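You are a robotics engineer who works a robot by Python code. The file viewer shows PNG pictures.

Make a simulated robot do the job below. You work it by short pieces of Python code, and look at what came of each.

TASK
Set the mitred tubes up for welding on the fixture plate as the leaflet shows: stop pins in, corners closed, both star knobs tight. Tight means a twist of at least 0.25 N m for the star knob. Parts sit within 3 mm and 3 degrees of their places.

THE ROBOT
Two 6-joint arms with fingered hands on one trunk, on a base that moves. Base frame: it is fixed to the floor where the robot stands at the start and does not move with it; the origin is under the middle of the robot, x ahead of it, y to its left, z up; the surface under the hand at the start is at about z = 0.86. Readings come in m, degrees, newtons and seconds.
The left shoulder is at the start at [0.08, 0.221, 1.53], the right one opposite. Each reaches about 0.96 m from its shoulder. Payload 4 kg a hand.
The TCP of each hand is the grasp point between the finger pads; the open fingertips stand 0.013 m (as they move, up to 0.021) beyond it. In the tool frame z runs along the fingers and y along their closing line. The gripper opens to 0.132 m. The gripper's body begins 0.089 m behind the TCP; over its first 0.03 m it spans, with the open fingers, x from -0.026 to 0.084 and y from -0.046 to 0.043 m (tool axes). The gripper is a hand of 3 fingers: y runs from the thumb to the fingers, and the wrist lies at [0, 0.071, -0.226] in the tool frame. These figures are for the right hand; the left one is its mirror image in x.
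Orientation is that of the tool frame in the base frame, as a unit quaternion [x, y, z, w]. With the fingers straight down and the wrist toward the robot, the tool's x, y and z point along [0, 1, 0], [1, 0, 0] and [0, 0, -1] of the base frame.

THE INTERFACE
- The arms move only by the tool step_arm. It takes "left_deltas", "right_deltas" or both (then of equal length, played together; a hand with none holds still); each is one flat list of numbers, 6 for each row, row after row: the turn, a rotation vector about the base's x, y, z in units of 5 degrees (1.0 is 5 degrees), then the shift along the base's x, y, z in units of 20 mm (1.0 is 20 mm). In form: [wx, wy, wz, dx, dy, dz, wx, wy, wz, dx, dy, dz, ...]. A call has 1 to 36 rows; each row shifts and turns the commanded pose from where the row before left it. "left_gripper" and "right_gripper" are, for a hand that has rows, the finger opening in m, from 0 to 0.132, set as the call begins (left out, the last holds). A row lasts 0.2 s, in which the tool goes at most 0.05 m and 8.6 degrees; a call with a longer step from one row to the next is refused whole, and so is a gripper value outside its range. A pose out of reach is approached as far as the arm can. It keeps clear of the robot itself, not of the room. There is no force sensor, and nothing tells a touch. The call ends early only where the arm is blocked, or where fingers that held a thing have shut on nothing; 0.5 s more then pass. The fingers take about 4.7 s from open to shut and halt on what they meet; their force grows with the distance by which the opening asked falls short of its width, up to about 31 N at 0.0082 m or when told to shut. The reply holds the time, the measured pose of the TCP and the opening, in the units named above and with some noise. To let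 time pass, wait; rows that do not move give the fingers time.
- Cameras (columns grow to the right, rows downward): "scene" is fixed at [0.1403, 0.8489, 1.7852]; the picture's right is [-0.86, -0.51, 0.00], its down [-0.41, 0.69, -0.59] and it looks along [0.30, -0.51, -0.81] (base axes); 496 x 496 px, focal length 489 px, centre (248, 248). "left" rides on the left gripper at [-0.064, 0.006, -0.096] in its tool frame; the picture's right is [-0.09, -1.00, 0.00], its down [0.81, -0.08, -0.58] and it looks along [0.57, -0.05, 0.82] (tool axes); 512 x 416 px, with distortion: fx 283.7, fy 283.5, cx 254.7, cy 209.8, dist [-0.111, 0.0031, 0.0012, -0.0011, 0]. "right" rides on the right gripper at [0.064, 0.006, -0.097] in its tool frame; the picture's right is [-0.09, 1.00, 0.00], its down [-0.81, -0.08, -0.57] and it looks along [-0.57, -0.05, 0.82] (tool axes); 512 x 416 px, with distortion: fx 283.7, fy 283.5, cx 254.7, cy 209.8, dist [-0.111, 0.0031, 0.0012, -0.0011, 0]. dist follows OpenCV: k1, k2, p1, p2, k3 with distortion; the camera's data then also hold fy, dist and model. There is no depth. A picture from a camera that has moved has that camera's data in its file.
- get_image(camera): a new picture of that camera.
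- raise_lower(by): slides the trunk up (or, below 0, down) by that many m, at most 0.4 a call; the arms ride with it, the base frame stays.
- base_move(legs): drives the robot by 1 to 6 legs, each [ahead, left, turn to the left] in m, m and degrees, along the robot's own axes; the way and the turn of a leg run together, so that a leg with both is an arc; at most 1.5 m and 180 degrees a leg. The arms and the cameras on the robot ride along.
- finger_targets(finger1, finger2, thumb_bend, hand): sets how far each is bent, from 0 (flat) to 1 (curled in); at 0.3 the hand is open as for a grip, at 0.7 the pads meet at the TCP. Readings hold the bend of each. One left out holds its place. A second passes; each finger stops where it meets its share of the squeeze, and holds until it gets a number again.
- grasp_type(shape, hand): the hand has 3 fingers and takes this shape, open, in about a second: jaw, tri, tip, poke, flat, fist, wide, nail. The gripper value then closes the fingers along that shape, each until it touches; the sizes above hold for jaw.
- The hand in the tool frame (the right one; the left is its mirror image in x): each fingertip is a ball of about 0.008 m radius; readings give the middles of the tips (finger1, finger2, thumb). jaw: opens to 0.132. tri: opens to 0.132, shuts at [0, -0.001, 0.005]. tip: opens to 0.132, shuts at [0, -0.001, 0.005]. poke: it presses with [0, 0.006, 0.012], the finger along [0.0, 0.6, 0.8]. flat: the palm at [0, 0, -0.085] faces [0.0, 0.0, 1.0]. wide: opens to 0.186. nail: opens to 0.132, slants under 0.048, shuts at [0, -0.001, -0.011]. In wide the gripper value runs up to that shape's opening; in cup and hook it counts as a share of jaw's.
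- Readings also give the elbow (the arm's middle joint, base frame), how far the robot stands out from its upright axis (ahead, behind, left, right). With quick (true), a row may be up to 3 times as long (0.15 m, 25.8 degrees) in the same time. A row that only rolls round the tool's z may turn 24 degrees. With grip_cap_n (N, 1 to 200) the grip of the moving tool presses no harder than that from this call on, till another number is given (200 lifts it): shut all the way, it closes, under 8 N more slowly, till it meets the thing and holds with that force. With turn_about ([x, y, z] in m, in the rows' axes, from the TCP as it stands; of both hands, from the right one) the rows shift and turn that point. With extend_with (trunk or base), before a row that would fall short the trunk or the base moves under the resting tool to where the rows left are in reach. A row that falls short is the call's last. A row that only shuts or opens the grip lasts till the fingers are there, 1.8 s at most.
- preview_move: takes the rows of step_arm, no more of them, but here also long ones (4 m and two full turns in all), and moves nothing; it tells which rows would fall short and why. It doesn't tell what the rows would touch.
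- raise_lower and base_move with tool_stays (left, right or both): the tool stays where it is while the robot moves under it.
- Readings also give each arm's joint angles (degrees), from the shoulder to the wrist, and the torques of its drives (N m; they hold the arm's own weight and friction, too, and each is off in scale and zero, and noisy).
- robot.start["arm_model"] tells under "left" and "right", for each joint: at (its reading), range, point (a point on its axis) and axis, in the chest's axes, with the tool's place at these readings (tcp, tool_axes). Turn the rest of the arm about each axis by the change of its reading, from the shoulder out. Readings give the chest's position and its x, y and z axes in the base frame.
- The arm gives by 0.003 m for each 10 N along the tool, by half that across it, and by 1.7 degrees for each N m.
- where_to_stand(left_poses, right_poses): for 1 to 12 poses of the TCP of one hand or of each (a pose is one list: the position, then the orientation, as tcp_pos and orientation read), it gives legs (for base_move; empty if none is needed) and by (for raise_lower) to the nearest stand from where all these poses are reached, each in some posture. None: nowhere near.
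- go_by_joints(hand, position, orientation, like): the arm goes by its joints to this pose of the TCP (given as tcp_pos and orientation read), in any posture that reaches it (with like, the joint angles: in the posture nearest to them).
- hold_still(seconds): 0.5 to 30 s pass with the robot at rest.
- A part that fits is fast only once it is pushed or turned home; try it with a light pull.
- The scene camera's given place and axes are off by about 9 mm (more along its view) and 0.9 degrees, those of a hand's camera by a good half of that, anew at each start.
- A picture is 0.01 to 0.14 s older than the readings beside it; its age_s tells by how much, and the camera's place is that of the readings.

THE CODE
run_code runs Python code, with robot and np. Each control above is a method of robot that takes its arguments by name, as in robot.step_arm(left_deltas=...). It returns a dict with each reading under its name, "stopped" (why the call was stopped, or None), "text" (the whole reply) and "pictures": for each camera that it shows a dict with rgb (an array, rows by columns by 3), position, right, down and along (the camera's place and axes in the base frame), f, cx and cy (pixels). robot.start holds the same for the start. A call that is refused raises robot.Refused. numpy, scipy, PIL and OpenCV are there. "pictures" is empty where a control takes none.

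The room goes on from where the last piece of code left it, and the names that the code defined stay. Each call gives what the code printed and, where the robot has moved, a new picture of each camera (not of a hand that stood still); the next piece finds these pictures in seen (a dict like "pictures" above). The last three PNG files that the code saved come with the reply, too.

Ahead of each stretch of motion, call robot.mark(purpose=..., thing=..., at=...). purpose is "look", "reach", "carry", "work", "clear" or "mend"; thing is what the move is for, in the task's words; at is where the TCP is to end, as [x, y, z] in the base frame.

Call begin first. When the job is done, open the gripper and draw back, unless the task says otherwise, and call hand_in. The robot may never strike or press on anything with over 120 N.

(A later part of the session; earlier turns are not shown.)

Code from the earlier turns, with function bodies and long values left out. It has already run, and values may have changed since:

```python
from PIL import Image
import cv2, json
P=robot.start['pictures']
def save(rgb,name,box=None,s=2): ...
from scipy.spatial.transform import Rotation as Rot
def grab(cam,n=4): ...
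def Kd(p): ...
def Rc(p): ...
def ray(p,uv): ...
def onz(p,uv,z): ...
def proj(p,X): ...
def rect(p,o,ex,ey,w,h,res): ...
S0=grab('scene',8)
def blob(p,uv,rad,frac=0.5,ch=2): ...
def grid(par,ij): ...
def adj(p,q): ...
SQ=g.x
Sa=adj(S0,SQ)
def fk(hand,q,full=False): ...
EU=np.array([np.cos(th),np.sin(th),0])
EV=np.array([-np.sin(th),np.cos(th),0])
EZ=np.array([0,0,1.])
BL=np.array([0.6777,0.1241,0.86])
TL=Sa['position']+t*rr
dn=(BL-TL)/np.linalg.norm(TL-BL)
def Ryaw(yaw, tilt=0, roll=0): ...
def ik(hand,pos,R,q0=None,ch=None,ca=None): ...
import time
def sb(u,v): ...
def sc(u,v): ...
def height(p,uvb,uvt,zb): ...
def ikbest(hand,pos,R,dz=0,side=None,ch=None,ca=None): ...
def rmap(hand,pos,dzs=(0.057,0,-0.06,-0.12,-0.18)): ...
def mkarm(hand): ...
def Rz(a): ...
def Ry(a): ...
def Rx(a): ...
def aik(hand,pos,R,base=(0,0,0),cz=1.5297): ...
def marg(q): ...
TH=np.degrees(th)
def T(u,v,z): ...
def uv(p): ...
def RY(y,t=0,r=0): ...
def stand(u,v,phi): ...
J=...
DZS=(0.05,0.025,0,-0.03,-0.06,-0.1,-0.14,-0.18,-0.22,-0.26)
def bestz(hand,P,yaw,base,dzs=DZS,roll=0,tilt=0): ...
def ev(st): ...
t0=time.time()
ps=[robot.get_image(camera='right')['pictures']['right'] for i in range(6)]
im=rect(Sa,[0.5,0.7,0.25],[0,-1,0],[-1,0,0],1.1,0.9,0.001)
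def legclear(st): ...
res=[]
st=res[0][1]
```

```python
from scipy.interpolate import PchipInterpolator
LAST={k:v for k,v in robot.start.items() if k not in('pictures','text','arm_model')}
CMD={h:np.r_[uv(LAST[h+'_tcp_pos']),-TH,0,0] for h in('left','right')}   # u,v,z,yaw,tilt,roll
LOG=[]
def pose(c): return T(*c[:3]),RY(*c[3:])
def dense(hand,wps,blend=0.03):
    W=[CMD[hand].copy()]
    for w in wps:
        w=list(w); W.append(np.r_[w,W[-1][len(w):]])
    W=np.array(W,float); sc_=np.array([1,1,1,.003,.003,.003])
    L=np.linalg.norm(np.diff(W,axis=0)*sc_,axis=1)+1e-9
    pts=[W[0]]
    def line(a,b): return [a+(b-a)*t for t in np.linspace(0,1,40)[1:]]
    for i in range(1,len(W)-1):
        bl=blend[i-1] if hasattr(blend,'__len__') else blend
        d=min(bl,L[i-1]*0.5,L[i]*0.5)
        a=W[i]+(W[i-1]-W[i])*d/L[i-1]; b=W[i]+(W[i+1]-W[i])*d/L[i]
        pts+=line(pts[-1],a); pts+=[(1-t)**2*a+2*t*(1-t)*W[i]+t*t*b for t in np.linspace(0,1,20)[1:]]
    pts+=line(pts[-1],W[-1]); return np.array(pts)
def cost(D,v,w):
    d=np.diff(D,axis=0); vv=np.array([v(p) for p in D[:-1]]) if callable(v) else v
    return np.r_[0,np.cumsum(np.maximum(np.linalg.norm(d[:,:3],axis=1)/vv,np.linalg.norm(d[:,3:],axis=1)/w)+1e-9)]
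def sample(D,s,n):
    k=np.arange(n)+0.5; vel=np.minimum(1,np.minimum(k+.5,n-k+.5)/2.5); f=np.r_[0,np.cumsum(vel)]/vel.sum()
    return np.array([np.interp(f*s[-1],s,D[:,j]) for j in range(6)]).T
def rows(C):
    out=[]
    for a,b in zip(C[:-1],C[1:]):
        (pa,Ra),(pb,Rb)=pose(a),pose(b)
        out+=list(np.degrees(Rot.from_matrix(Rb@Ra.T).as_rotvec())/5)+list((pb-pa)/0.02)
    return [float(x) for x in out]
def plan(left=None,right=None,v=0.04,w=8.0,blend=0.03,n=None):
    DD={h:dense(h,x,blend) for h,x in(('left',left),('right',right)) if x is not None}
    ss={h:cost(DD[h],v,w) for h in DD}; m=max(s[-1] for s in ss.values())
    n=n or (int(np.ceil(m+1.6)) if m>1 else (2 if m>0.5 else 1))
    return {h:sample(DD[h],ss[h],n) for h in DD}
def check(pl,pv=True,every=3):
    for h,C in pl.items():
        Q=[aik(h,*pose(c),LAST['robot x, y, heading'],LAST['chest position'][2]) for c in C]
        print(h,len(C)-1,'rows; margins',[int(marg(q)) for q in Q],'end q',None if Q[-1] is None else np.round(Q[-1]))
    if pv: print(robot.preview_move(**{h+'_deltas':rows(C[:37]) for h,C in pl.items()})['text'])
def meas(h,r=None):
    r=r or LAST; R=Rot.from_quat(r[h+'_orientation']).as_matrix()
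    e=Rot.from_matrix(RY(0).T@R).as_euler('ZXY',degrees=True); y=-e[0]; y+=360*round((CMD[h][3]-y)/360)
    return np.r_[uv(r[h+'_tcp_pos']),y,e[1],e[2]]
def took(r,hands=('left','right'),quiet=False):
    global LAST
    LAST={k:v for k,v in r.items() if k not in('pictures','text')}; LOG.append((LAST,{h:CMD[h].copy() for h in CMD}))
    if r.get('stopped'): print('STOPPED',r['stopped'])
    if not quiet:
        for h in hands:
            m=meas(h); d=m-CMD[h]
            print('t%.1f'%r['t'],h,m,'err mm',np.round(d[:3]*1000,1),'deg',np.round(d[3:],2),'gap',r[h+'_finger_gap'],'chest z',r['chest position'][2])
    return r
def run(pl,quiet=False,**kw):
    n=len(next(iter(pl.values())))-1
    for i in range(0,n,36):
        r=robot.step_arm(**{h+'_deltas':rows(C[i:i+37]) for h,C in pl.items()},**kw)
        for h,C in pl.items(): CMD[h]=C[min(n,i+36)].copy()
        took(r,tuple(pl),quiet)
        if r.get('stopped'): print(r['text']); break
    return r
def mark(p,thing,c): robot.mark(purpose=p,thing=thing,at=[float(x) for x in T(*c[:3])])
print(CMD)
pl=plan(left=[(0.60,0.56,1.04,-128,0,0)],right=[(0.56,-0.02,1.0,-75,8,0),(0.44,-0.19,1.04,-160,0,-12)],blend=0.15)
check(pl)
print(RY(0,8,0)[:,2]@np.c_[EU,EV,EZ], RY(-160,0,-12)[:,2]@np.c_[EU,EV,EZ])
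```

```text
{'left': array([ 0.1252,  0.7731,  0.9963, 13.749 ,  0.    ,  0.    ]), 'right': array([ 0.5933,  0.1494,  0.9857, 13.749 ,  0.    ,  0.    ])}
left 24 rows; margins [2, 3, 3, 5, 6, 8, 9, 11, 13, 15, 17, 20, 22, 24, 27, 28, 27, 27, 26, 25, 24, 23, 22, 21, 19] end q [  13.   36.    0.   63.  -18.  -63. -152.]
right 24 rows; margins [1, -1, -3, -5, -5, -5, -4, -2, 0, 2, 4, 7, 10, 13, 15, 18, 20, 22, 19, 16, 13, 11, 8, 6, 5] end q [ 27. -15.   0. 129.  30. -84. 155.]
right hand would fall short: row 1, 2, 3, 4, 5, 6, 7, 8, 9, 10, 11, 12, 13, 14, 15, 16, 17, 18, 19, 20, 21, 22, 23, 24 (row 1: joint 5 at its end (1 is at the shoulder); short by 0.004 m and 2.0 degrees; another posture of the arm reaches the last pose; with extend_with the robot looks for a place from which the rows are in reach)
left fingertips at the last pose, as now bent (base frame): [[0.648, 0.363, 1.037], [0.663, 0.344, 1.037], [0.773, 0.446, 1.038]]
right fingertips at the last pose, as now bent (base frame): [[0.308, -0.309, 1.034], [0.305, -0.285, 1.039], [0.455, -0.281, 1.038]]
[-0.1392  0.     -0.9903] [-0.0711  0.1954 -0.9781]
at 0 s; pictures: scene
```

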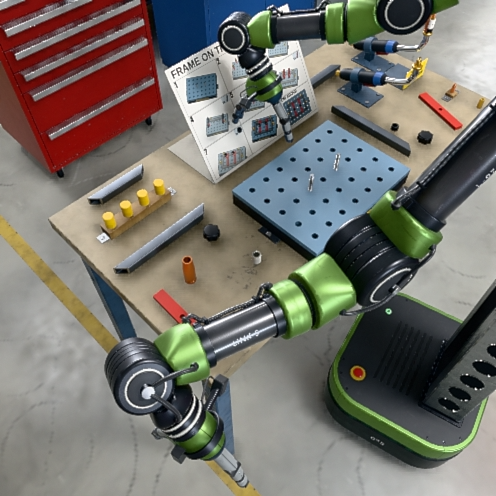

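```python
pl=plan(left=[(0.60,0.56,1.04,-128,0,0)],right=[(0.575,0.08,1.0,-20,-12,0),(0.45,-0.19,1.04,-160,0,-12)],blend=0.1)
check(pl)
M=(0.02,0.335,-3)
for f_ in (0,.5,1):
    b=stand(M[0]*f_,M[1]*f_,13.75+(M[2]-13.75)*f_)
    print([np.round(aik(h,*pose(pl[h][-1]),b)) for h in pl])
b=stand(*M); print(b,legclear(M))
for k,ys in (('pin4',(-150,-160)),('pin1',(-160,-180)),('h01',(-160,-180)),('h05',(-180,-200,-210)),('h20',(-160,-180)),('h26',(-180,-200,-210)),('LL',(180,)),('back',(180,)),('LS',(180,)),('lpos',(-90,))):
    for y in ys:
        print(k,y,[ (dz,int(marg(aik('left',T(*J[k][1]),RY(y),b,1.5297+dz)))) for dz in (0.05,0,-0.03,-0.06,-0.09,-0.12,-0.15)])
```

```text
left 24 rows; margins [2, 3, 3, 5, 6, 8, 9, 11, 13, 15, 17, 20, 22, 24, 27, 28, 27, 27, 26, 25, 24, 23, 22, 21, 19] end q [  13.   36.    0.   63.  -18.  -63. -152.]
right 24 rows; margins [1, -2, -5, -5, -5, -4, -2, -1, 0, 0, 2, 4, 5, 7, 9, 11, 14, 16, 18, 17, 14, 12, 9, 8, 7] end q [ 27. -14.   0. 128.  29. -84. 156.]
right hand would fall short: row 1, 2, 3, 4, 5, 6, 7, 8, 9, 10, 11, 12, 13, 14, 15, 16, 17, 18, 19, 20, 21, 22, 23, 24 (row 1: joint 5 at its end (1 is at the shoulder); short by 0.006 m and 2.0 degrees; another posture of the arm reaches the last pose; with extend_with the robot looks for a place from which the rows are in reach)
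left fingertips at the last pose, as now bent (base frame): [[0.648, 0.363, 1.037], [0.663, 0.344, 1.037], [0.773, 0.446, 1.038]]
right fingertips at the last pose, as now bent (base frame): [[0.317, -0.311, 1.034], [0.314, -0.288, 1.039], [0.464, -0.284, 1.037]]
[array([  13.,   36.,    0.,   63.,  -18.,  -63., -152.]), array([ 27., -14.,   0., 128.,  29., -84., 156.])]
[array([   7.,   20.,    0.,   89.,  -25.,  -77., -142.]), array([ 42.,  -1.,   0., 115.,  39., -96., 139.])]
[array([  -3.,   12.,    0.,  100.,  -33.,  -89., -128.]), array([  47.,   17.,    0.,   92.,   42., -100.,  126.])]
(np.float64(0.09904601085273192), np.float64(0.3206476067806534), np.float64(-16.748998547009272)) 0.04367635812535532
pin4 -150 [(0.05, 14), (0, 21), (-0.03, 24), (-0.06, 27), (-0.09, 26), (-0.12, 24), (-0.15, 23)]
pin4 -160 [(0.05, 15), (0, 20), (-0.03, 18), (-0.06, 16), (-0.09, 15), (-0.12, 13), (-0.15, 12)]
pin1 -160 [(0.05, 11), (0, 18), (-0.03, 21), (-0.06, 24), (-0.09, 26), (-0.12, 29), (-0.15, 28)]
pin1 -180 [(0.05, 13), (0, 12), (-0.03, 11), (-0.06, 9), (-0.09, 8), (-0.12, 7), (-0.15, 7)]
h01 -160 [(0.05, 20), (0, 25), (-0.03, 28), (-0.06, 30), (-0.09, 26), (-0.12, 22), (-0.15, 19)]
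h01 -180 [(0.05, 23), (0, 28), (-0.03, 30), (-0.06, 32), (-0.09, 35), (-0.12, 32), (-0.15, 28)]
h05 -180 [(0.05, -99), (0, -99), (-0.03, -2), (-0.06, 6), (-0.09, 10), (-0.12, 13), (-0.15, 16)]
h05 -200 [(0.05, -99), (0, -1), (-0.03, 7), (-0.06, 11), (-0.09, 15), (-0.12, 17), (-0.15, 19)]
h05 -210 [(0.05, -99), (0, 2), (-0.03, 9), (-0.06, 13), (-0.09, 16), (-0.12, 18), (-0.15, 19)]
h20 -160 [(0.05, 31), (0, 31), (-0.03, 27), (-0.06, 23), (-0.09, 19), (-0.12, 15), (-0.15, 11)]
h20 -180 [(0.05, 33), (0, 36), (-0.03, 31), (-0.06, 27), (-0.09, 23), (-0.12, 19), (-0.15, 16)]
h26 -180 [(0.05, -99), (0, -99), (-0.03, -2), (-0.06, 6), (-0.09, 10), (-0.12, 14), (-0.15, 16)]
h26 -200 [(0.05, -99), (0, 0), (-0.03, 8), (-0.06, 12), (-0.09, 15), (-0.12, 18), (-0.15, 20)]
h26 -210 [(0.05, -99), (0, 4), (-0.03, 10), (-0.06, 14), (-0.09, 17), (-0.12, 19), (-0.15, 21)]
LL 180 [(0.05, 4), (0, 3), (-0.03, 2), (-0.06, 1), (-0.09, 1), (-0.12, 0), (-0.15, 0)]
back 180 [(0.05, 12), (0, 19), (-0.03, 22), (-0.06, 25), (-0.09, 27), (-0.12, 29), (-0.15, 28)]
LS 180 [(0.05, -99), (0, -99), (-0.03, -99), (-0.06, 1), (-0.09, 3), (-0.12, 2), (-0.15, 1)]
lpos -90 [(0.05, 1), (0, -6), (-0.03, -10), (-0.06, -15), (-0.09, -19), (-0.12, -22), (-0.15, -26)]
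at 0 s; pictures: scene
```

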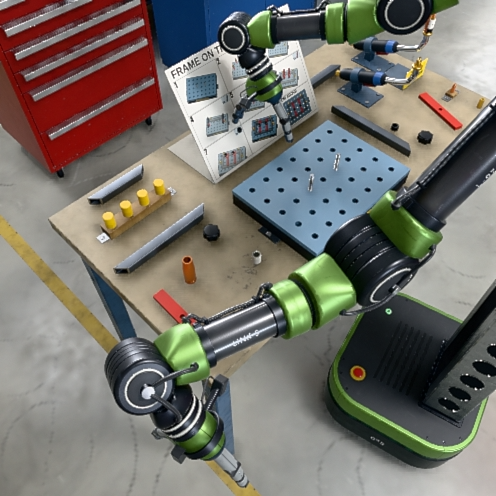

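```python
def handpts(hand,c,gap=0.132):
    s=1 if hand=='right' else -1; g=gap/2+0.008
    Pts=[(0.012,g,0.005,.008),(-0.012,g,0.005,.008),(0,-g,0.005,.008),(0.012,g,-0.04,.013),(-0.012,g,-0.04,.013),(0,-g,-0.04,.013),(0,0,-0.11,0.05),(s*0.068,0.006,-0.105,0.025),(0,0.07,-0.226,0.07)]
    Pts=np.array(Pts); p,R=pose(c); return uv(p+Pts[:,:3]@R.T),Pts[:,3]
LB=uv(BL); LT=uv(TL)
def leafclear(hand,c,gap=0.132):
    X,r=handpts(hand,c,gap); d=(LT-LB)/np.linalg.norm(LT-LB)
    t=np.clip((X-LB)@d,0,0.305); v=np.clip(X[:,1],LB[1]-0.42,LB[1])
    N=LB+t[:,None]*d; N[:,1]=v
    return (np.linalg.norm(X-N,axis=1)-r).min()
print(LB,LT,leafclear('right',CMD['right']))
out=[]
for u in (0.58,0.595):
  for v in (0.13,0.1,0.07):
    for yw in (-20,-45,-70):
      for tl in (0,-10,-20):
        for rl in (0,10,-10):
          p_=plan(right=[(u,v,0.992,yw,tl,rl),(0.45,-0.19,1.04,-160,0,-12)],blend=0.1)['right']
          ms=[marg(aik('right',*pose(c))) for c in p_[1:]]
          out.append((round(min(ms),1),round(min(leafclear('right',c) for c in p_),3),u,v,yw,tl,rl,len(p_)))
out.sort(reverse=True)
for o in out[:25]: print(o)
```

```text
[0.6288 0.2816 0.86  ] [0.7793 0.2816 1.1226] 0.017991023802718043
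(np.float64(1.2), np.float64(0.018), 0.595, 0.13, -70, 0, -10, 25)
(np.float64(1.1), np.float64(0.018), 0.595, 0.13, -45, 0, -10, 25)
(np.float64(0.6), np.float64(0.018), 0.58, 0.13, -70, 0, -10, 25)
(np.float64(0.5), np.float64(0.018), 0.595, 0.13, -20, 0, -10, 25)
(np.float64(0.5), np.float64(0.018), 0.595, 0.13, -70, 0, 0, 25)
(np.float64(0.3), np.float64(0.018), 0.595, 0.13, -45, 0, 0, 25)
(np.float64(0.3), np.float64(0.018), 0.595, 0.1, -70, 0, -10, 25)
(np.float64(0.3), np.float64(0.018), 0.58, 0.13, -45, 0, -10, 25)
(np.float64(0.2), np.float64(0.018), 0.595, 0.13, -70, -10, -10, 25)
(np.float64(0.1), np.float64(0.018), 0.595, 0.13, -70, 0, 10, 25)
(np.float64(0.0), np.float64(0.018), 0.58, 0.13, -70, 0, 0, 25)
(np.float64(-0.2), np.float64(0.018), 0.595, 0.13, -45, -10, -10, 25)
(np.float64(-0.2), np.float64(0.018), 0.595, 0.13, -70, -10, 0, 25)
(np.float64(-0.2), np.float64(0.018), 0.595, 0.1, -45, 0, -10, 25)
(np.float64(-0.3), np.float64(0.018), 0.595, 0.1, -70, 0, 0, 25)
(np.float64(-0.3), np.float64(0.018), 0.58, 0.13, -70, -10, -10, 25)
(np.float64(-0.4), np.float64(0.018), 0.595, 0.13, -45, 0, 10, 25)
(np.float64(-0.4), np.float64(0.018), 0.595, 0.13, -70, -20, -10, 25)
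(np.float64(-0.4), np.float64(0.018), 0.58, 0.13, -70, 0, 10, 25)
(np.float64(-0.4), np.float64(0.018), 0.58, 0.1, -70, 0, -10, 25)
(np.float64(-0.5), np.float64(0.018), 0.595, 0.13, -20, 0, 0, 25)
(np.float64(-0.5), np.float64(0.018), 0.595, 0.1, -70, -10, -10, 25)
(np.float64(-0.5), np.float64(0.018), 0.58, 0.13, -45, 0, 0, 25)
(np.float64(-0.6), np.float64(0.018), 0.595, 0.13, -70, -10, 10, 25)
(np.float64(-0.7), np.float64(0.018), 0.595, 0.13, -45, -10, 0, 25)
at 0 s; pictures: none, as the robot has not moved
```

```python
pl=plan(left=[(0.60,0.56,1.04,-128,0,0)],right=[(0.595,0.125,0.988,-50,0,-14),(0.45,-0.19,1.04,-160,0,-14)],blend=0.1)
check(pl,pv=False); print(min(leafclear('right',c) for c in pl['right']))
pv=robot.preview_move(**{h+'_deltas':rows(C) for h,C in pl.items()}); print(pv['text']); print([k for k in pv])
if 'short' not in pv['text']:
    mark('reach','stop pins',pl['left'][-1])
    r=run(pl,left_gripper=0.075)
    print(r['text'])
```

```text
left 24 rows; margins [2, 3, 3, 5, 6, 8, 9, 11, 13, 15, 17, 20, 22, 24, 27, 28, 27, 27, 26, 25, 24, 23, 22, 21, 19] end q [  13.   36.    0.   63.  -18.  -63. -152.]
right 24 rows; margins [1, 0, 1, 2, 3, 4, 5, 7, 8, 9, 10, 11, 11, 13, 14, 16, 17, 19, 21, 22, 18, 14, 11, 9, 8] end q [ 28. -13.   0. 127.  31. -85. 156.]
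0.01721655751457286
every row is in reach
left fingertips at the last pose, as now bent (base frame): [[0.648, 0.363, 1.037], [0.663, 0.344, 1.037], [0.773, 0.446, 1.038]]
right fingertips at the last pose, as now bent (base frame): [[0.318, -0.311, 1.034], [0.315, -0.288, 1.04], [0.465, -0.283, 1.038]]
['stopped', 'text', 'every row is in reach', 'left fingertips at the last pose, as now bent (base frame)', 'right fingertips at the last pose, as now bent (base frame)', 'pictures']
t6.1 left [   0.5985    0.5575    1.0417 -127.8435   -0.3096    0.1497] err mm [-1.5 -2.5  1.7] deg [ 0.16 -0.31  0.15] gap 0.0752 chest z 1.5302
t6.1 right [   0.4483   -0.1905    1.0417 -159.7735   -0.1848  -14.0088] err mm [-1.7 -0.5  1.7] deg [ 0.23 -0.18 -0.01] gap 0.132 chest z 1.5302
t: 6.1
left_tcp_pos: [0.7139, 0.3993, 1.0417]
left_orientation: [0.9, -0.435, 0.0, 0.003]
left_finger_gap: 0.0752
left_shape: jaw
left_bend: [0.47, 0.47, 0.48]
left_fingertips: [[-0.0123, 0.0447, 0.0046], [0.0122, 0.0454, 0.0058], [0.0004, -0.0462, 0.0046]]
left_joint angles: [13.3, 35.4, 0.0, 64.7, -17.4, -64.1, -152.3]
left_joint torques: [0.69, 23.52, -1.81, 8.35, -0.15, 0.28, -0.24]
left_elbow: [0.3208, 0.2777, 1.2473]
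right_tcp_pos: [0.3902, -0.2916, 1.0417]
right_orientation: [0.74, -0.661, -0.092, -0.08]
right_finger_gap: 0.132
right_shape: jaw
right_bend: [0.3, 0.3, 0.3]
right_fingertips: [[0.0122, 0.074, 0.0047], [-0.0127, 0.0747, 0.0043], [0.0005, -0.0745, 0.0041]]
right_joint angles: [28.6, -13.3, 0.0, 127.4, 31.4, -85.5, 155.7]
right_joint torques: [0.74, 4.12, -3.14, 6.15, 0.79, 0.64, -0.25]
right_elbow: [0.036, -0.1975, 1.156]
left joints allow a turn about the tool's z of: [10.0, -70.0]
right joints allow a turn about the tool's z of: [10.0, -60.0]
trunk travel left (down, up): [-0.783, 0.057]
robot x, y, heading: [0.0008, -0.0, 0.0]
stands out: [0.779, 0.29, 0.472, 0.415]
chest position: [0.004, 0.0007, 1.5302]
chest axes: [[1.0, 0.0, -0.0023], [0.0, 1.0, -0.0003], [0.0023, 0.0003, 1.0]]
at 6 s; pictures: scene, right, left
```

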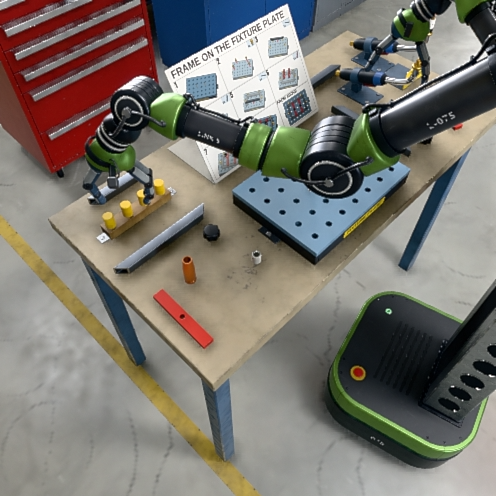

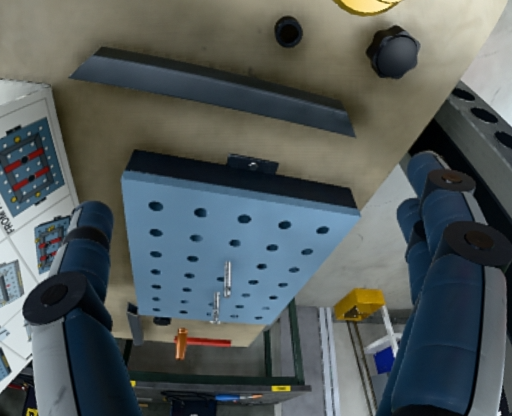

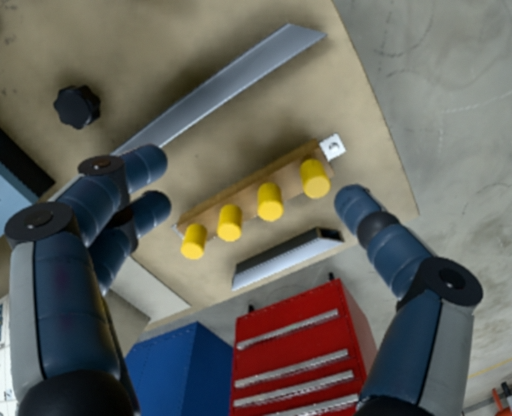

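```python
def shot(cam,n=5):
    p=grab(cam,n); p['reading']=dict(LAST); p['cmd']={h:CMD[h].copy() for h in CMD}; return p
S1=shot('scene',10); R1=shot('right',8); L1_=shot('left',8)
Sb=adj(S1,SQ)
save(rect(Sb,TL+EV*0.01,-EV,dn,0.44,0.32,0.00035),'a.png',None,1)
save(R1['rgb'],'b.png',None,2.5)
save(L1_['rgb'],'c.png',None,2.5)
print('leg',uv(onz(Sb,[(234,456),(224,461),(213,453)],0.0)))
for p,h in((R1,'right'),(L1_,'left')):
    Rt=Rot.from_quat(LAST[h+'_orientation']).as_matrix(); print(Rt.T@(p['position']-LAST[h+'_tcp_pos']),(Rt.T@Rc(p)).T)
for h in('right','left'):
    p=robot.start['pictures'][h]; Rt=Rot.from_quat(robot.start[h+'_orientation']).as_matrix(); print(Rt.T@(p['position']-robot.start[h+'_tcp_pos']),(Rt.T@Rc(p)).T)
```

```text
leg [[0.2685 0.59   0.    ]
 [0.2814 0.6256 0.    ]
 [0.3274 0.6344 0.    ]]
[ 0.0648  0.0044 -0.0955] [[-0.0925  0.9957 -0.0025]
 [-0.8141 -0.0771 -0.5756]
 [-0.5734 -0.0512  0.8177]]
[-0.0639  0.0064 -0.0966] [[-0.0927 -0.9957 -0.0002]
 [ 0.8148 -0.0757 -0.5748]
 [ 0.5723 -0.0535  0.8183]]
[ 0.0634  0.008  -0.0958] [[-0.0956  0.9954 -0.0008]
 [-0.814  -0.0787 -0.5755]
 [-0.573  -0.0543  0.8178]]
[-0.0643  0.0051 -0.097 ] [[-0.0923 -0.9957 -0.0003]
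 [ 0.8136 -0.0752 -0.5766]
 [ 0.5741 -0.0535  0.817 ]]
at 6 s; pictures: a.png, b.png, c.png
```

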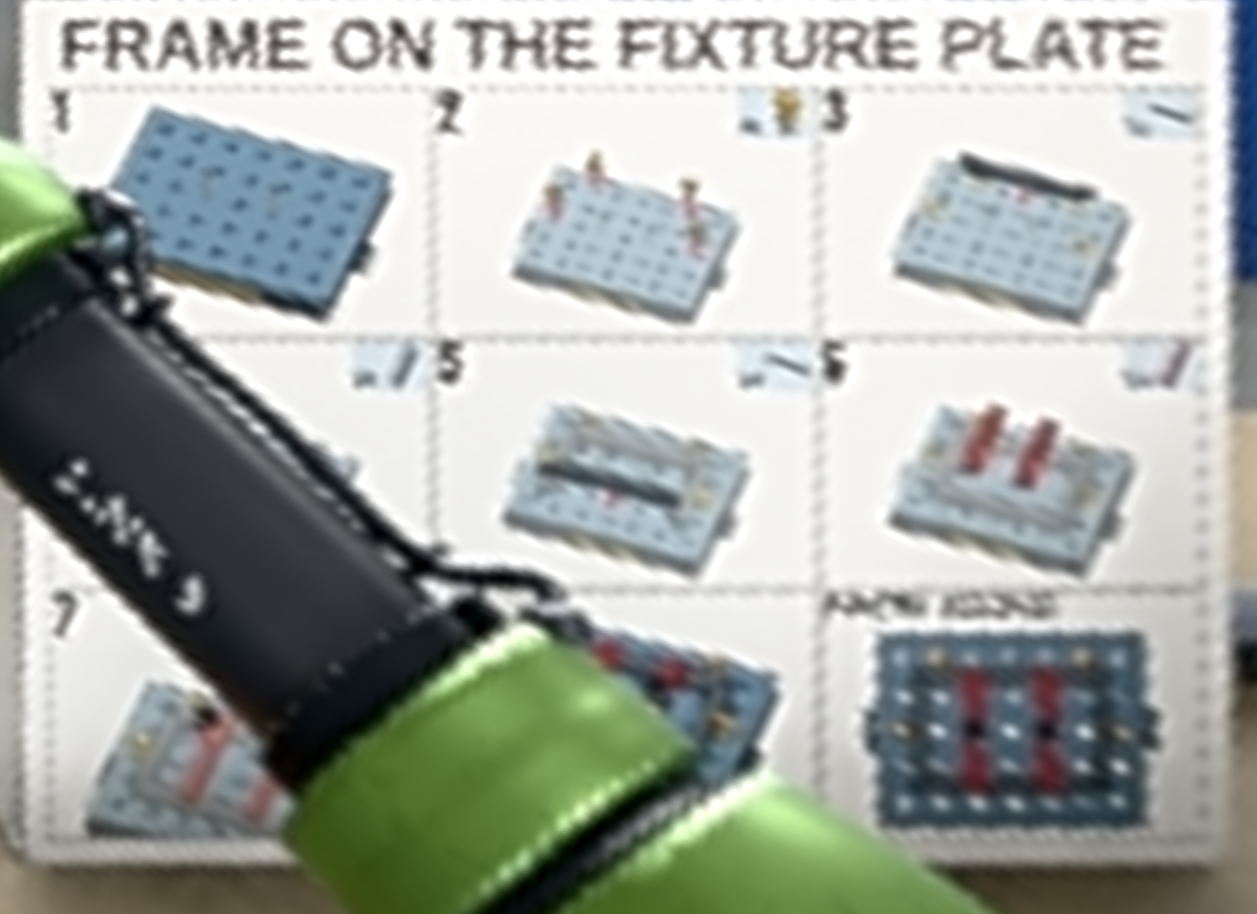

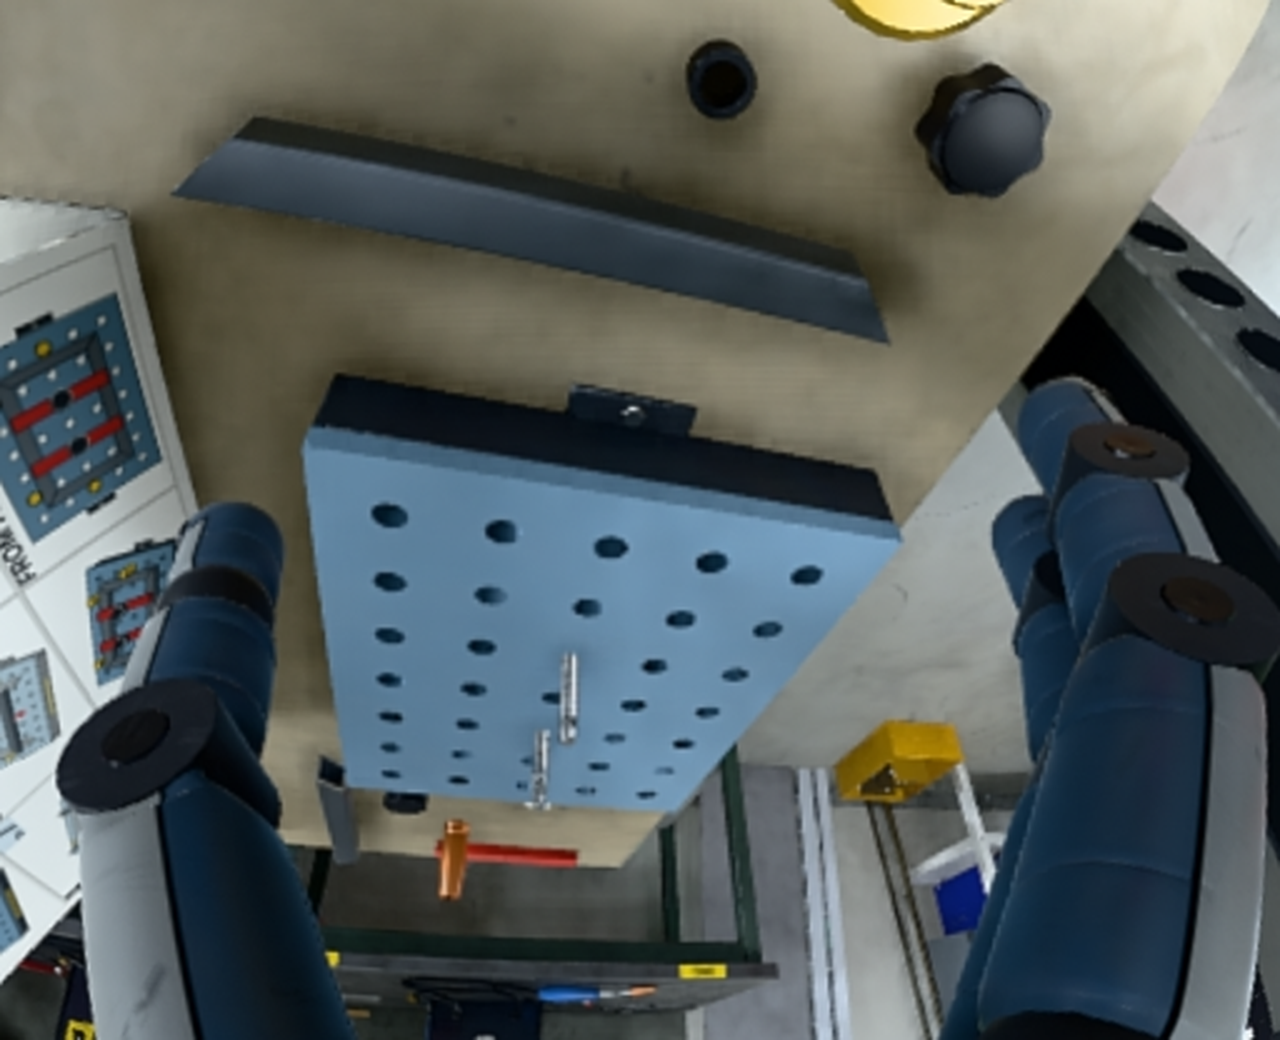

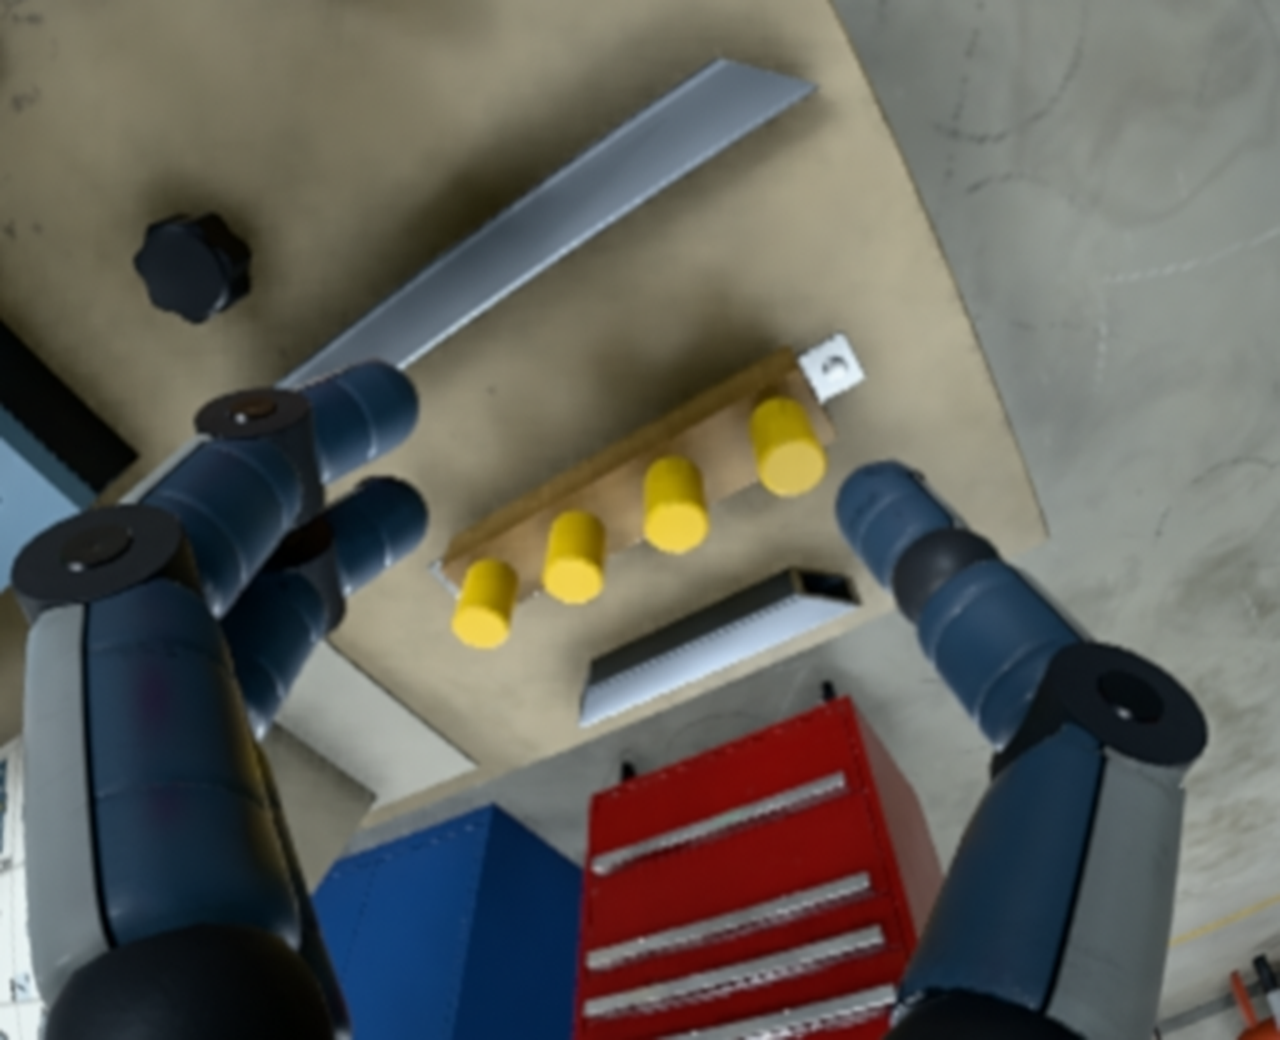

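```python
def tri(obs):
    A=np.zeros((3,3)); b=np.zeros(3); L=[]
    for p,q in obs:
        d=ray(p,[q])[0]; d/=np.linalg.norm(d); Pm=np.eye(3)-np.outer(d,d); A+=Pm; b+=Pm@p['position']; L.append((Pm,p['position']))
    X=np.linalg.solve(A,b); return uv(X),[round(float(np.linalg.norm(Pm@(X-o))*1000),1) for Pm,o in L]
print('cam',uv(R1['position']))
print(tri([(Sa,sc(690,275)),(R1,(368,-5))]))
for z in (0.9,0.95,1.0,1.05,1.1): print(z,uv(onz(Sa,[sc(697,240),sc(765,25),sc(640,350),sc(285,315),sc(385,330)],z)).round(3).tolist())
print(uv(onz(Sa,[sc(385,400),sc(447,245),sc(615,398),sc(720,322)],0.865)))
save(S1['rgb'],'a.png',(300,0,496,160),6)
save(rect(R1,TL-EV*0.26+dn*0.19,-EV,dn,0.17,0.12,0.00017),'b.png',None,1)
```

```text
cam [ 0.4742 -0.2726  1.1187]
(array([ 0.4372, -0.2707,  1.0382]), [4.8, 4.8])
0.9 [[0.541, -0.517, 0.9], [0.65, -0.77, 0.9], [0.501, -0.395, 0.9], [0.675, -0.272, 0.9], [0.623, -0.303, 0.9]]
0.95 [[0.508, -0.441, 0.95], [0.611, -0.679, 0.95], [0.471, -0.325, 0.95], [0.635, -0.209, 0.95], [0.585, -0.238, 0.95]]
1.0 [[0.475, -0.364, 1.0], [0.571, -0.588, 1.0], [0.44, -0.255, 1.0], [0.594, -0.146, 1.0], [0.547, -0.173, 1.0]]
1.05 [[0.441, -0.287, 1.05], [0.532, -0.497, 1.05], [0.409, -0.185, 1.05], [0.553, -0.083, 1.05], [0.51, -0.108, 1.05]]
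1.1 [[0.408, -0.21, 1.1], [0.493, -0.407, 1.1], [0.378, -0.115, 1.1], [0.513, -0.02, 1.1], [0.472, -0.044, 1.1]]
[[ 0.6055 -0.2905  0.865 ]
 [ 0.6765 -0.4506  0.865 ]
 [ 0.5065 -0.392   0.865 ]
 [ 0.5036 -0.5047  0.865 ]]
at 6 s; pictures: a.png, b.png
```

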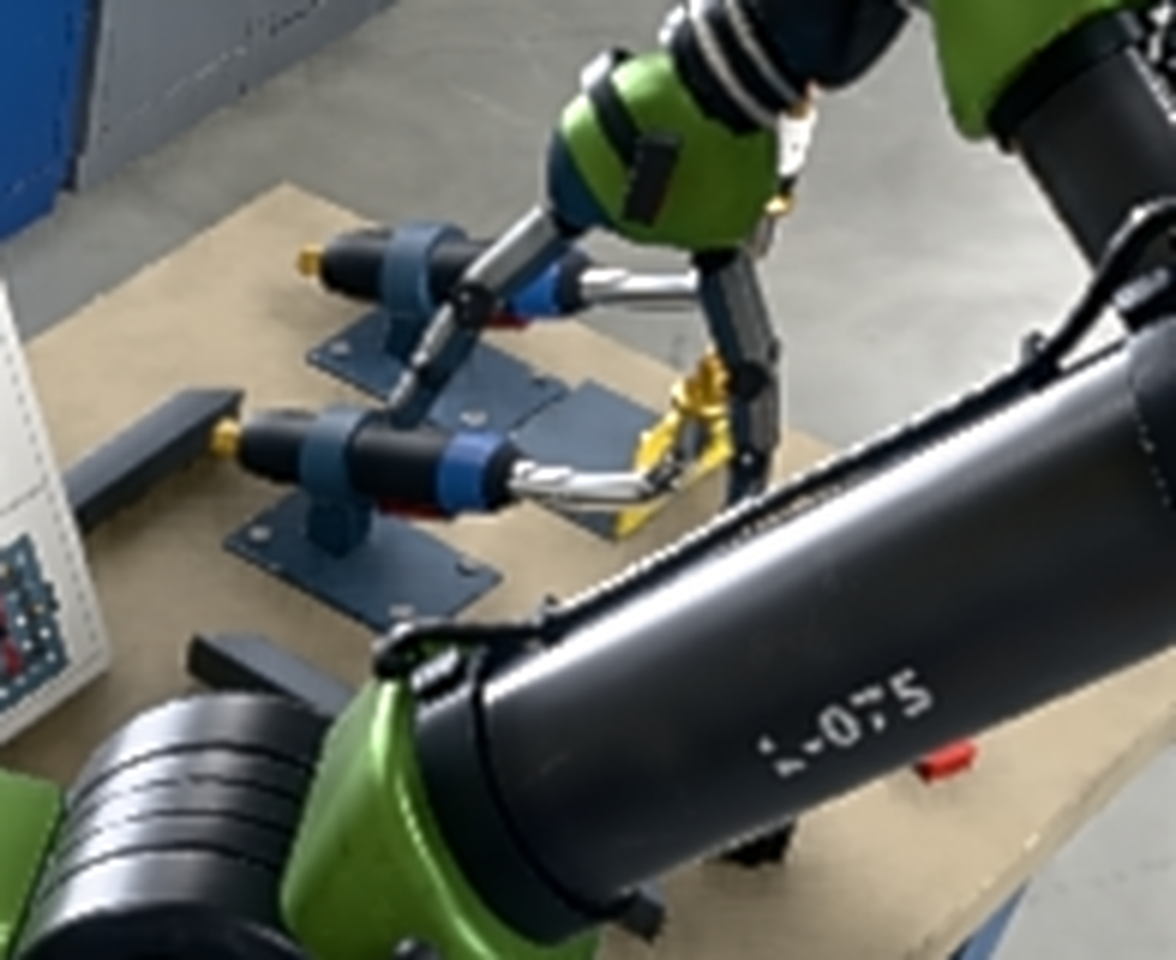

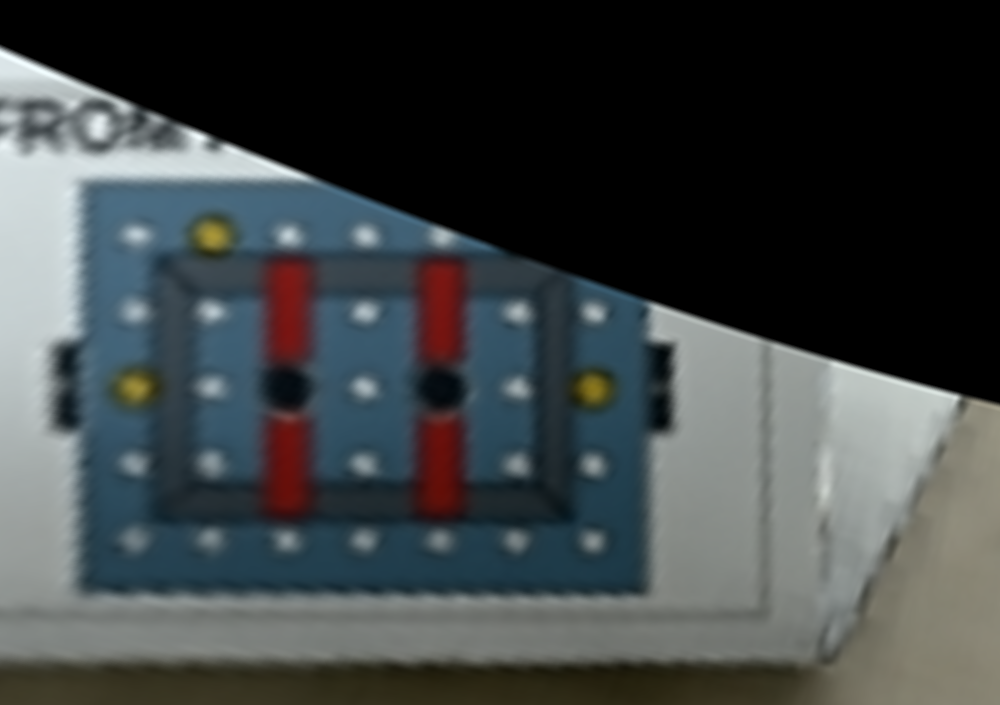

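```python
M=(0.02,0.34,-3); b=stand(*M)
for dz in (0,-0.06,-0.09,-0.12): print(dz,[np.round(aik(h,*pose(CMD[h]),b,1.53+dz)) for h in CMD])
def leg_to(b):
    x,y,h=LAST['robot x, y, heading']; dth=np.radians(b[2]-h)
    d=Rz(-np.radians(h)-dth/2)[:2,:2]@np.array([b[0]-x,b[1]-y])/np.sinc(dth/2/np.pi)
    return [float(d[0]),float(d[1]),float(np.degrees(dth))]
print(b,leg_to(b))
mark('reach','stop pins',CMD['left'])
r=took(robot.base_move(legs=[leg_to(b)],tool_stays='both')); print(r['text'])
```

```text
0 [array([  -4.,   12.,    0.,  100.,  -33.,  -89., -128.]), array([  47.,   19.,    0.,   90.,   43., -101.,  126.])]
-0.06 [array([  -4.,   16.,    0.,  106.,  -34.,  -97., -133.]), array([  47.,   21.,    0.,   96.,   45., -108.,  133.])]
-0.09 [array([  -4.,   18.,    0.,  109.,  -34., -100., -136.]), array([  47.,   23.,    0.,   99.,   46., -111.,  136.])]
-0.12 [array([  -4.,   20.,    0.,  111.,  -35., -104., -138.]), array([  47.,   25.,    0.,  101.,   47., -114.,  139.])]
(np.float64(0.10023435542543123), np.float64(0.3255043379011228), np.float64(-16.748998547009272)) [0.05114870059317571, 0.33771664152391695, -16.748998547009272]
t13.3 left [   0.5976    0.557     1.0431 -128.4588    0.2058   -0.1008] err mm [-2.4 -3.   3.1] deg [-0.46  0.21 -0.1 ] gap 0.0752 chest z 1.5298
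t13.3 right [   0.4472   -0.1913    1.0415 -160.2857    0.0011  -14.0788] err mm [-2.8 -1.3  1.5] deg [-0.29  0.   -0.08] gap 0.132 chest z 1.5298
t: 13.3
left_tcp_pos: [0.7129, 0.399, 1.0431]
left_orientation: [0.898, -0.44, 0.0, -0.002]
left_finger_gap: 0.0752
left_shape: jaw
left_bend: [0.47, 0.47, 0.48]
left_fingertips: [[-0.0123, 0.0447, 0.0046], [0.0122, 0.0454, 0.0058], [0.0004, -0.0462, 0.0046]]
left_joint angles: [-4.2, 11.9, 0.0, 100.9, -33.6, -89.3, -128.0]
left_joint torques: [-0.55, 15.33, -0.81, 7.86, -0.53, 0.27, -0.15]
left_elbow: [0.3467, 0.4741, 1.1727]
right_tcp_pos: [0.3889, -0.2921, 1.0415]
right_orientation: [0.737, -0.664, -0.091, -0.082]
right_finger_gap: 0.132
right_shape: jaw
right_bend: [0.3, 0.3, 0.3]
right_fingertips: [[0.0122, 0.074, 0.0047], [-0.0127, 0.0747, 0.0043], [0.0005, -0.0745, 0.0041]]
right_joint angles: [47.9, 18.6, 0.0, 90.2, 43.1, -101.7, 126.3]
right_joint torques: [0.92, 13.65, -3.22, 5.99, 0.94, 0.36, -0.24]
right_elbow: [0.1756, -0.0471, 1.189]
trunk travel left (down, up): [-0.783, 0.057]
robot x, y, heading: [0.1002, 0.3258, -17.0]
stands out: [0.619, 0.29, 0.314, 0.652]
chest position: [0.1021, 0.3257, 1.5298]
chest axes: [[0.9568, -0.2907, -0.0019], [0.2907, 0.9568, 0.0007], [0.0017, -0.0012, 1.0]]
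at 13 s; pictures: scene
```

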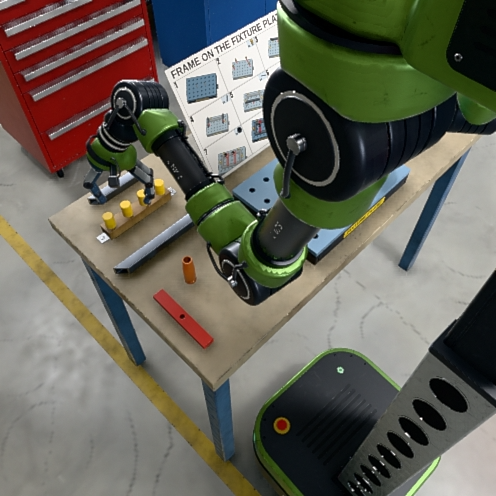

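```python
R2=shot('right',4); L2_=shot('left',4)
r=took(robot.raise_lower(by=-0.08,tool_stays='both')); print(r['left_joint angles'],r['right_joint angles'])
R3=shot('right',8); L3=shot('left',8); S3=shot('scene',6)
for p in (R1,R2,R3,L1_,L2_,L3): print(uv(p['position']),p['along'])
save(L3['rgb'],'a.png',(160,120,360,300),6)
save(S0['rgb'],'b.png',(90,170,190,250),12)
```

```text
t15.1 left [   0.5975    0.5563    1.0427 -128.4588    0.2058   -0.1008] err mm [-2.5 -3.7  2.7] deg [-0.46  0.21 -0.1 ] gap 0.0752 chest z 1.453
t15.1 right [   0.4475   -0.1916    1.0418 -160.2085    0.0021  -13.9078] err mm [-2.5 -1.6  1.8] deg [-0.21  0.    0.09] gap 0.132 chest z 1.453
[-4.1, 16.4, 0.0, 108.8, -34.2, -99.6, -134.9] [47.9, 22.3, 0.0, 98.4, 45.5, -110.2, 134.8]
[ 0.4742 -0.2726  1.1187] [-0.0363  0.755  -0.6548]
[ 0.4712 -0.2739  1.1175] [-0.0256  0.7551 -0.6552]
[ 0.4715 -0.2742  1.1179] [-0.0258  0.7545 -0.6558]
[0.5442 0.5922 1.1382] [ 0.3953 -0.4197 -0.817 ]
[0.5435 0.591  1.1392] [ 0.3934 -0.4167 -0.8195]
[0.5441 0.5912 1.1399] [ 0.3934 -0.4155 -0.8202]
at 15 s; pictures: scene, a.png, b.png
```

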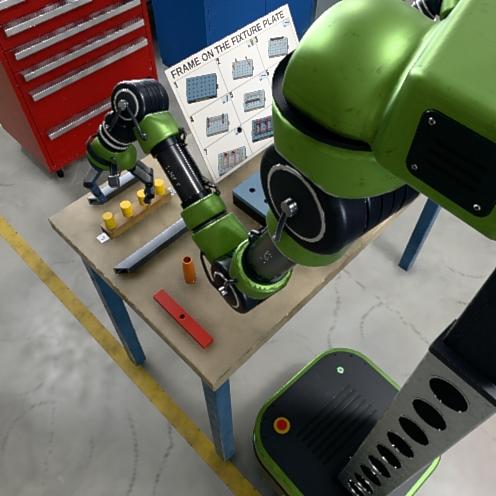

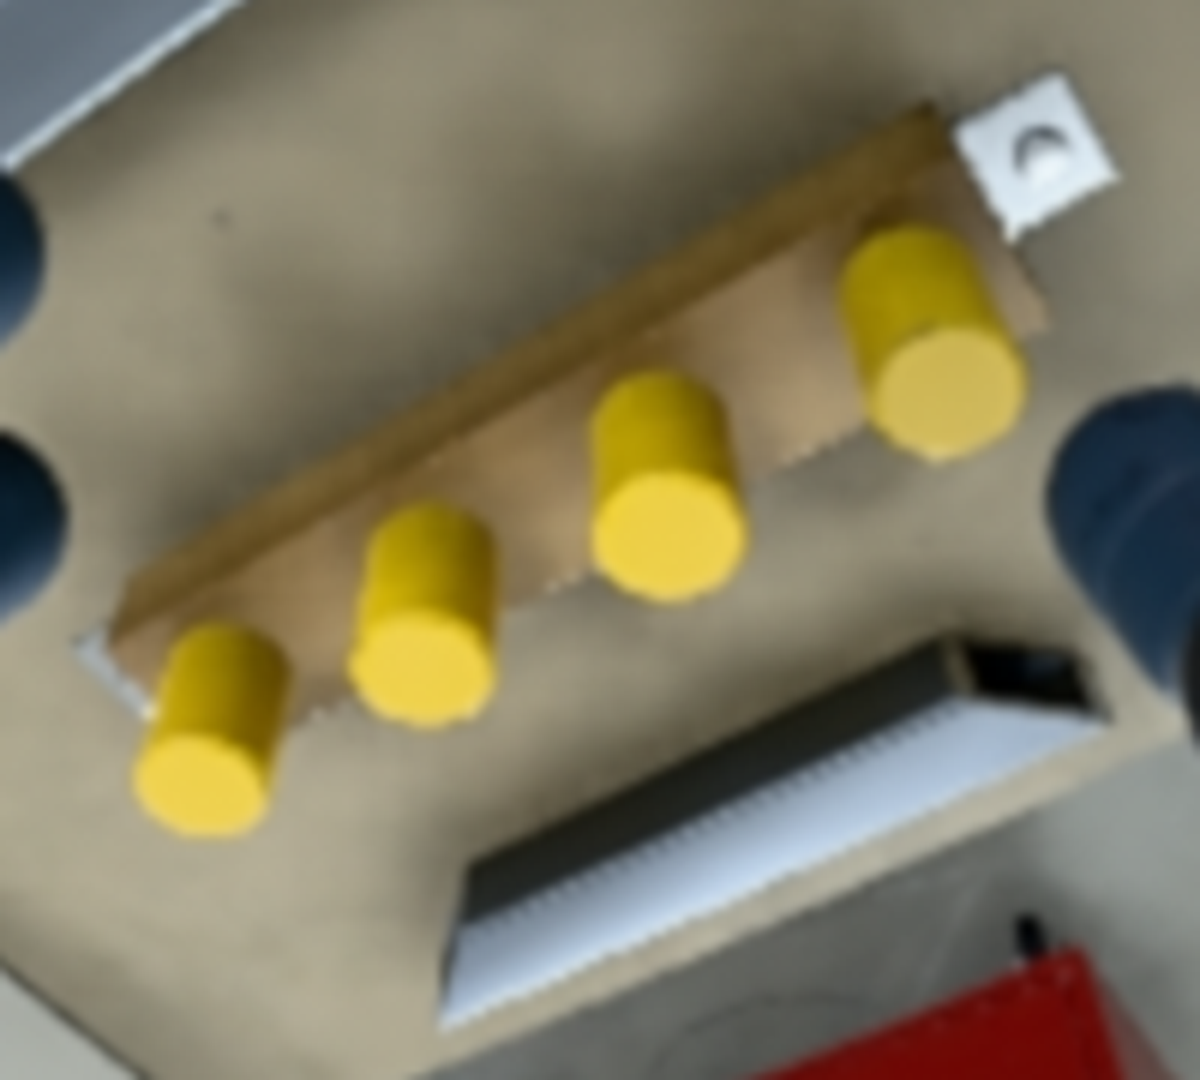

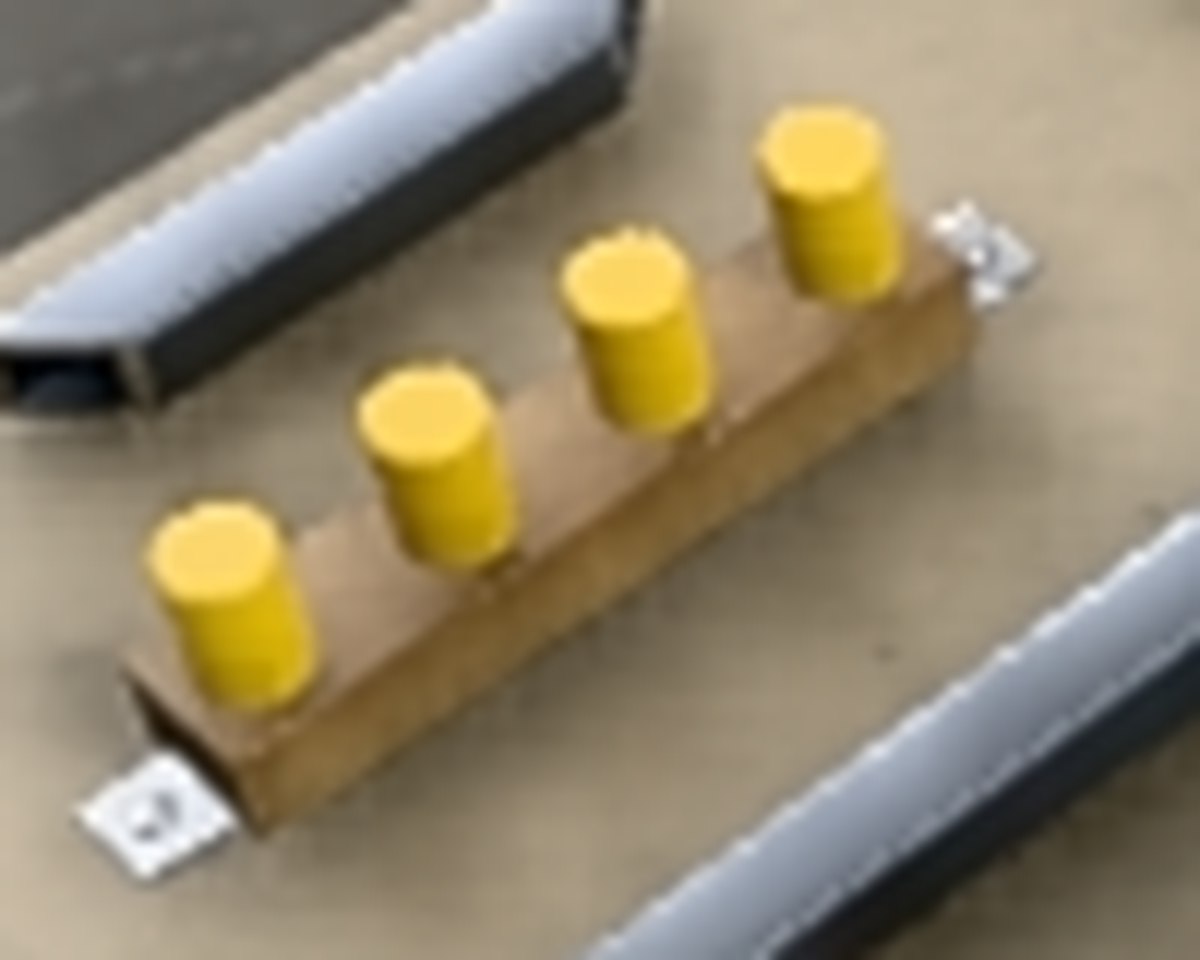

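```python
def nomcam(h):
    Rs=[];ts=[]
    for p,rd in ([(robot.start['pictures'][h],robot.start)]+[(p,p['reading']) for p in ((R1,R2,R3) if h=='right' else (L1_,L2_,L3))]):
        Rt=Rot.from_quat(rd[h+'_orientation']).as_matrix(); Rs.append(Rt.T@Rc(p))
    return Rot.from_matrix(Rs).mean().as_matrix(),np.array([0.064 if h=='right' else -0.064,0.006,-0.0965])
NOM={h:nomcam(h) for h in CMD}
HE={h:np.zeros(6) for h in CMD}
def toolcam(h,q=None,rgb=None):
    q=HE[h] if q is None else q
    R=Rot.from_rotvec(q[:3]).as_matrix()@NOM[h][0]
    p={k:L3[k] for k in('f','fy','cx','cy','dist')}; p['right'],p['down'],p['along']=R.T; p['position']=NOM[h][1]+q[3:6]; p['rgb']=rgb; p['cam']=h
    return p
def sphere_sil(p,c,r,n=60):
    d=np.array(c)-p['position']; D=np.linalg.norm(d); d/=D
    a=np.cross(d,p['down']); a/=np.linalg.norm(a); b=np.cross(d,a); t=np.linspace(0,2*np.pi,n,endpoint=False)
    return np.array(c)-d*r*r/D+r*np.sqrt(1-r*r/D/D)*(np.outer(np.cos(t),a)+np.outer(np.sin(t),b))
def show(p,name,pts=(),box=None,s=3,gamma=1.0,px=()):
    rgb=255*(np.asarray(p['rgb'],float).clip(0,255)/255)**gamma
    box=box or (0,0,rgb.shape[1],rgb.shape[0])
    im=np.array(Image.fromarray(rgb.astype(np.uint8)).crop(box).resize((int((box[2]-box[0])*s),int((box[3]-box[1])*s)),Image.BICUBIC))
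    cols=[(255,0,0),(0,255,0),(255,0,255),(0,255,255),(255,128,0),(255,255,255)]
    for i,Q in enumerate([proj(p,X) for X in pts]+list(px)):
        for q in Q:
            cv2.circle(im,(int((q[0]+.5-box[0])*s),int((q[1]+.5-box[1])*s)),1,cols[i%6],-1)
    Image.fromarray(im).save(name)
def tips(g): return np.array([[0.012,g/2+0.008,0.005],[-0.012,g/2+0.008,0.005],[0,-g/2-0.0088,0.004]])
for nm,h,rgb,g in (('a.png','left',L3['rgb'],0.075),('b.png','left',P['left']['rgb'],0.132),('c.png','right',R3['rgb'],0.132)):
    p=toolcam(h,rgb=rgb); show(p,nm,[sphere_sil(p,c,0.008) for c in tips(g)],(40,120,480,280),3,0.6)
```

```text
at 15 s; pictures: a.png, b.png, c.png
```

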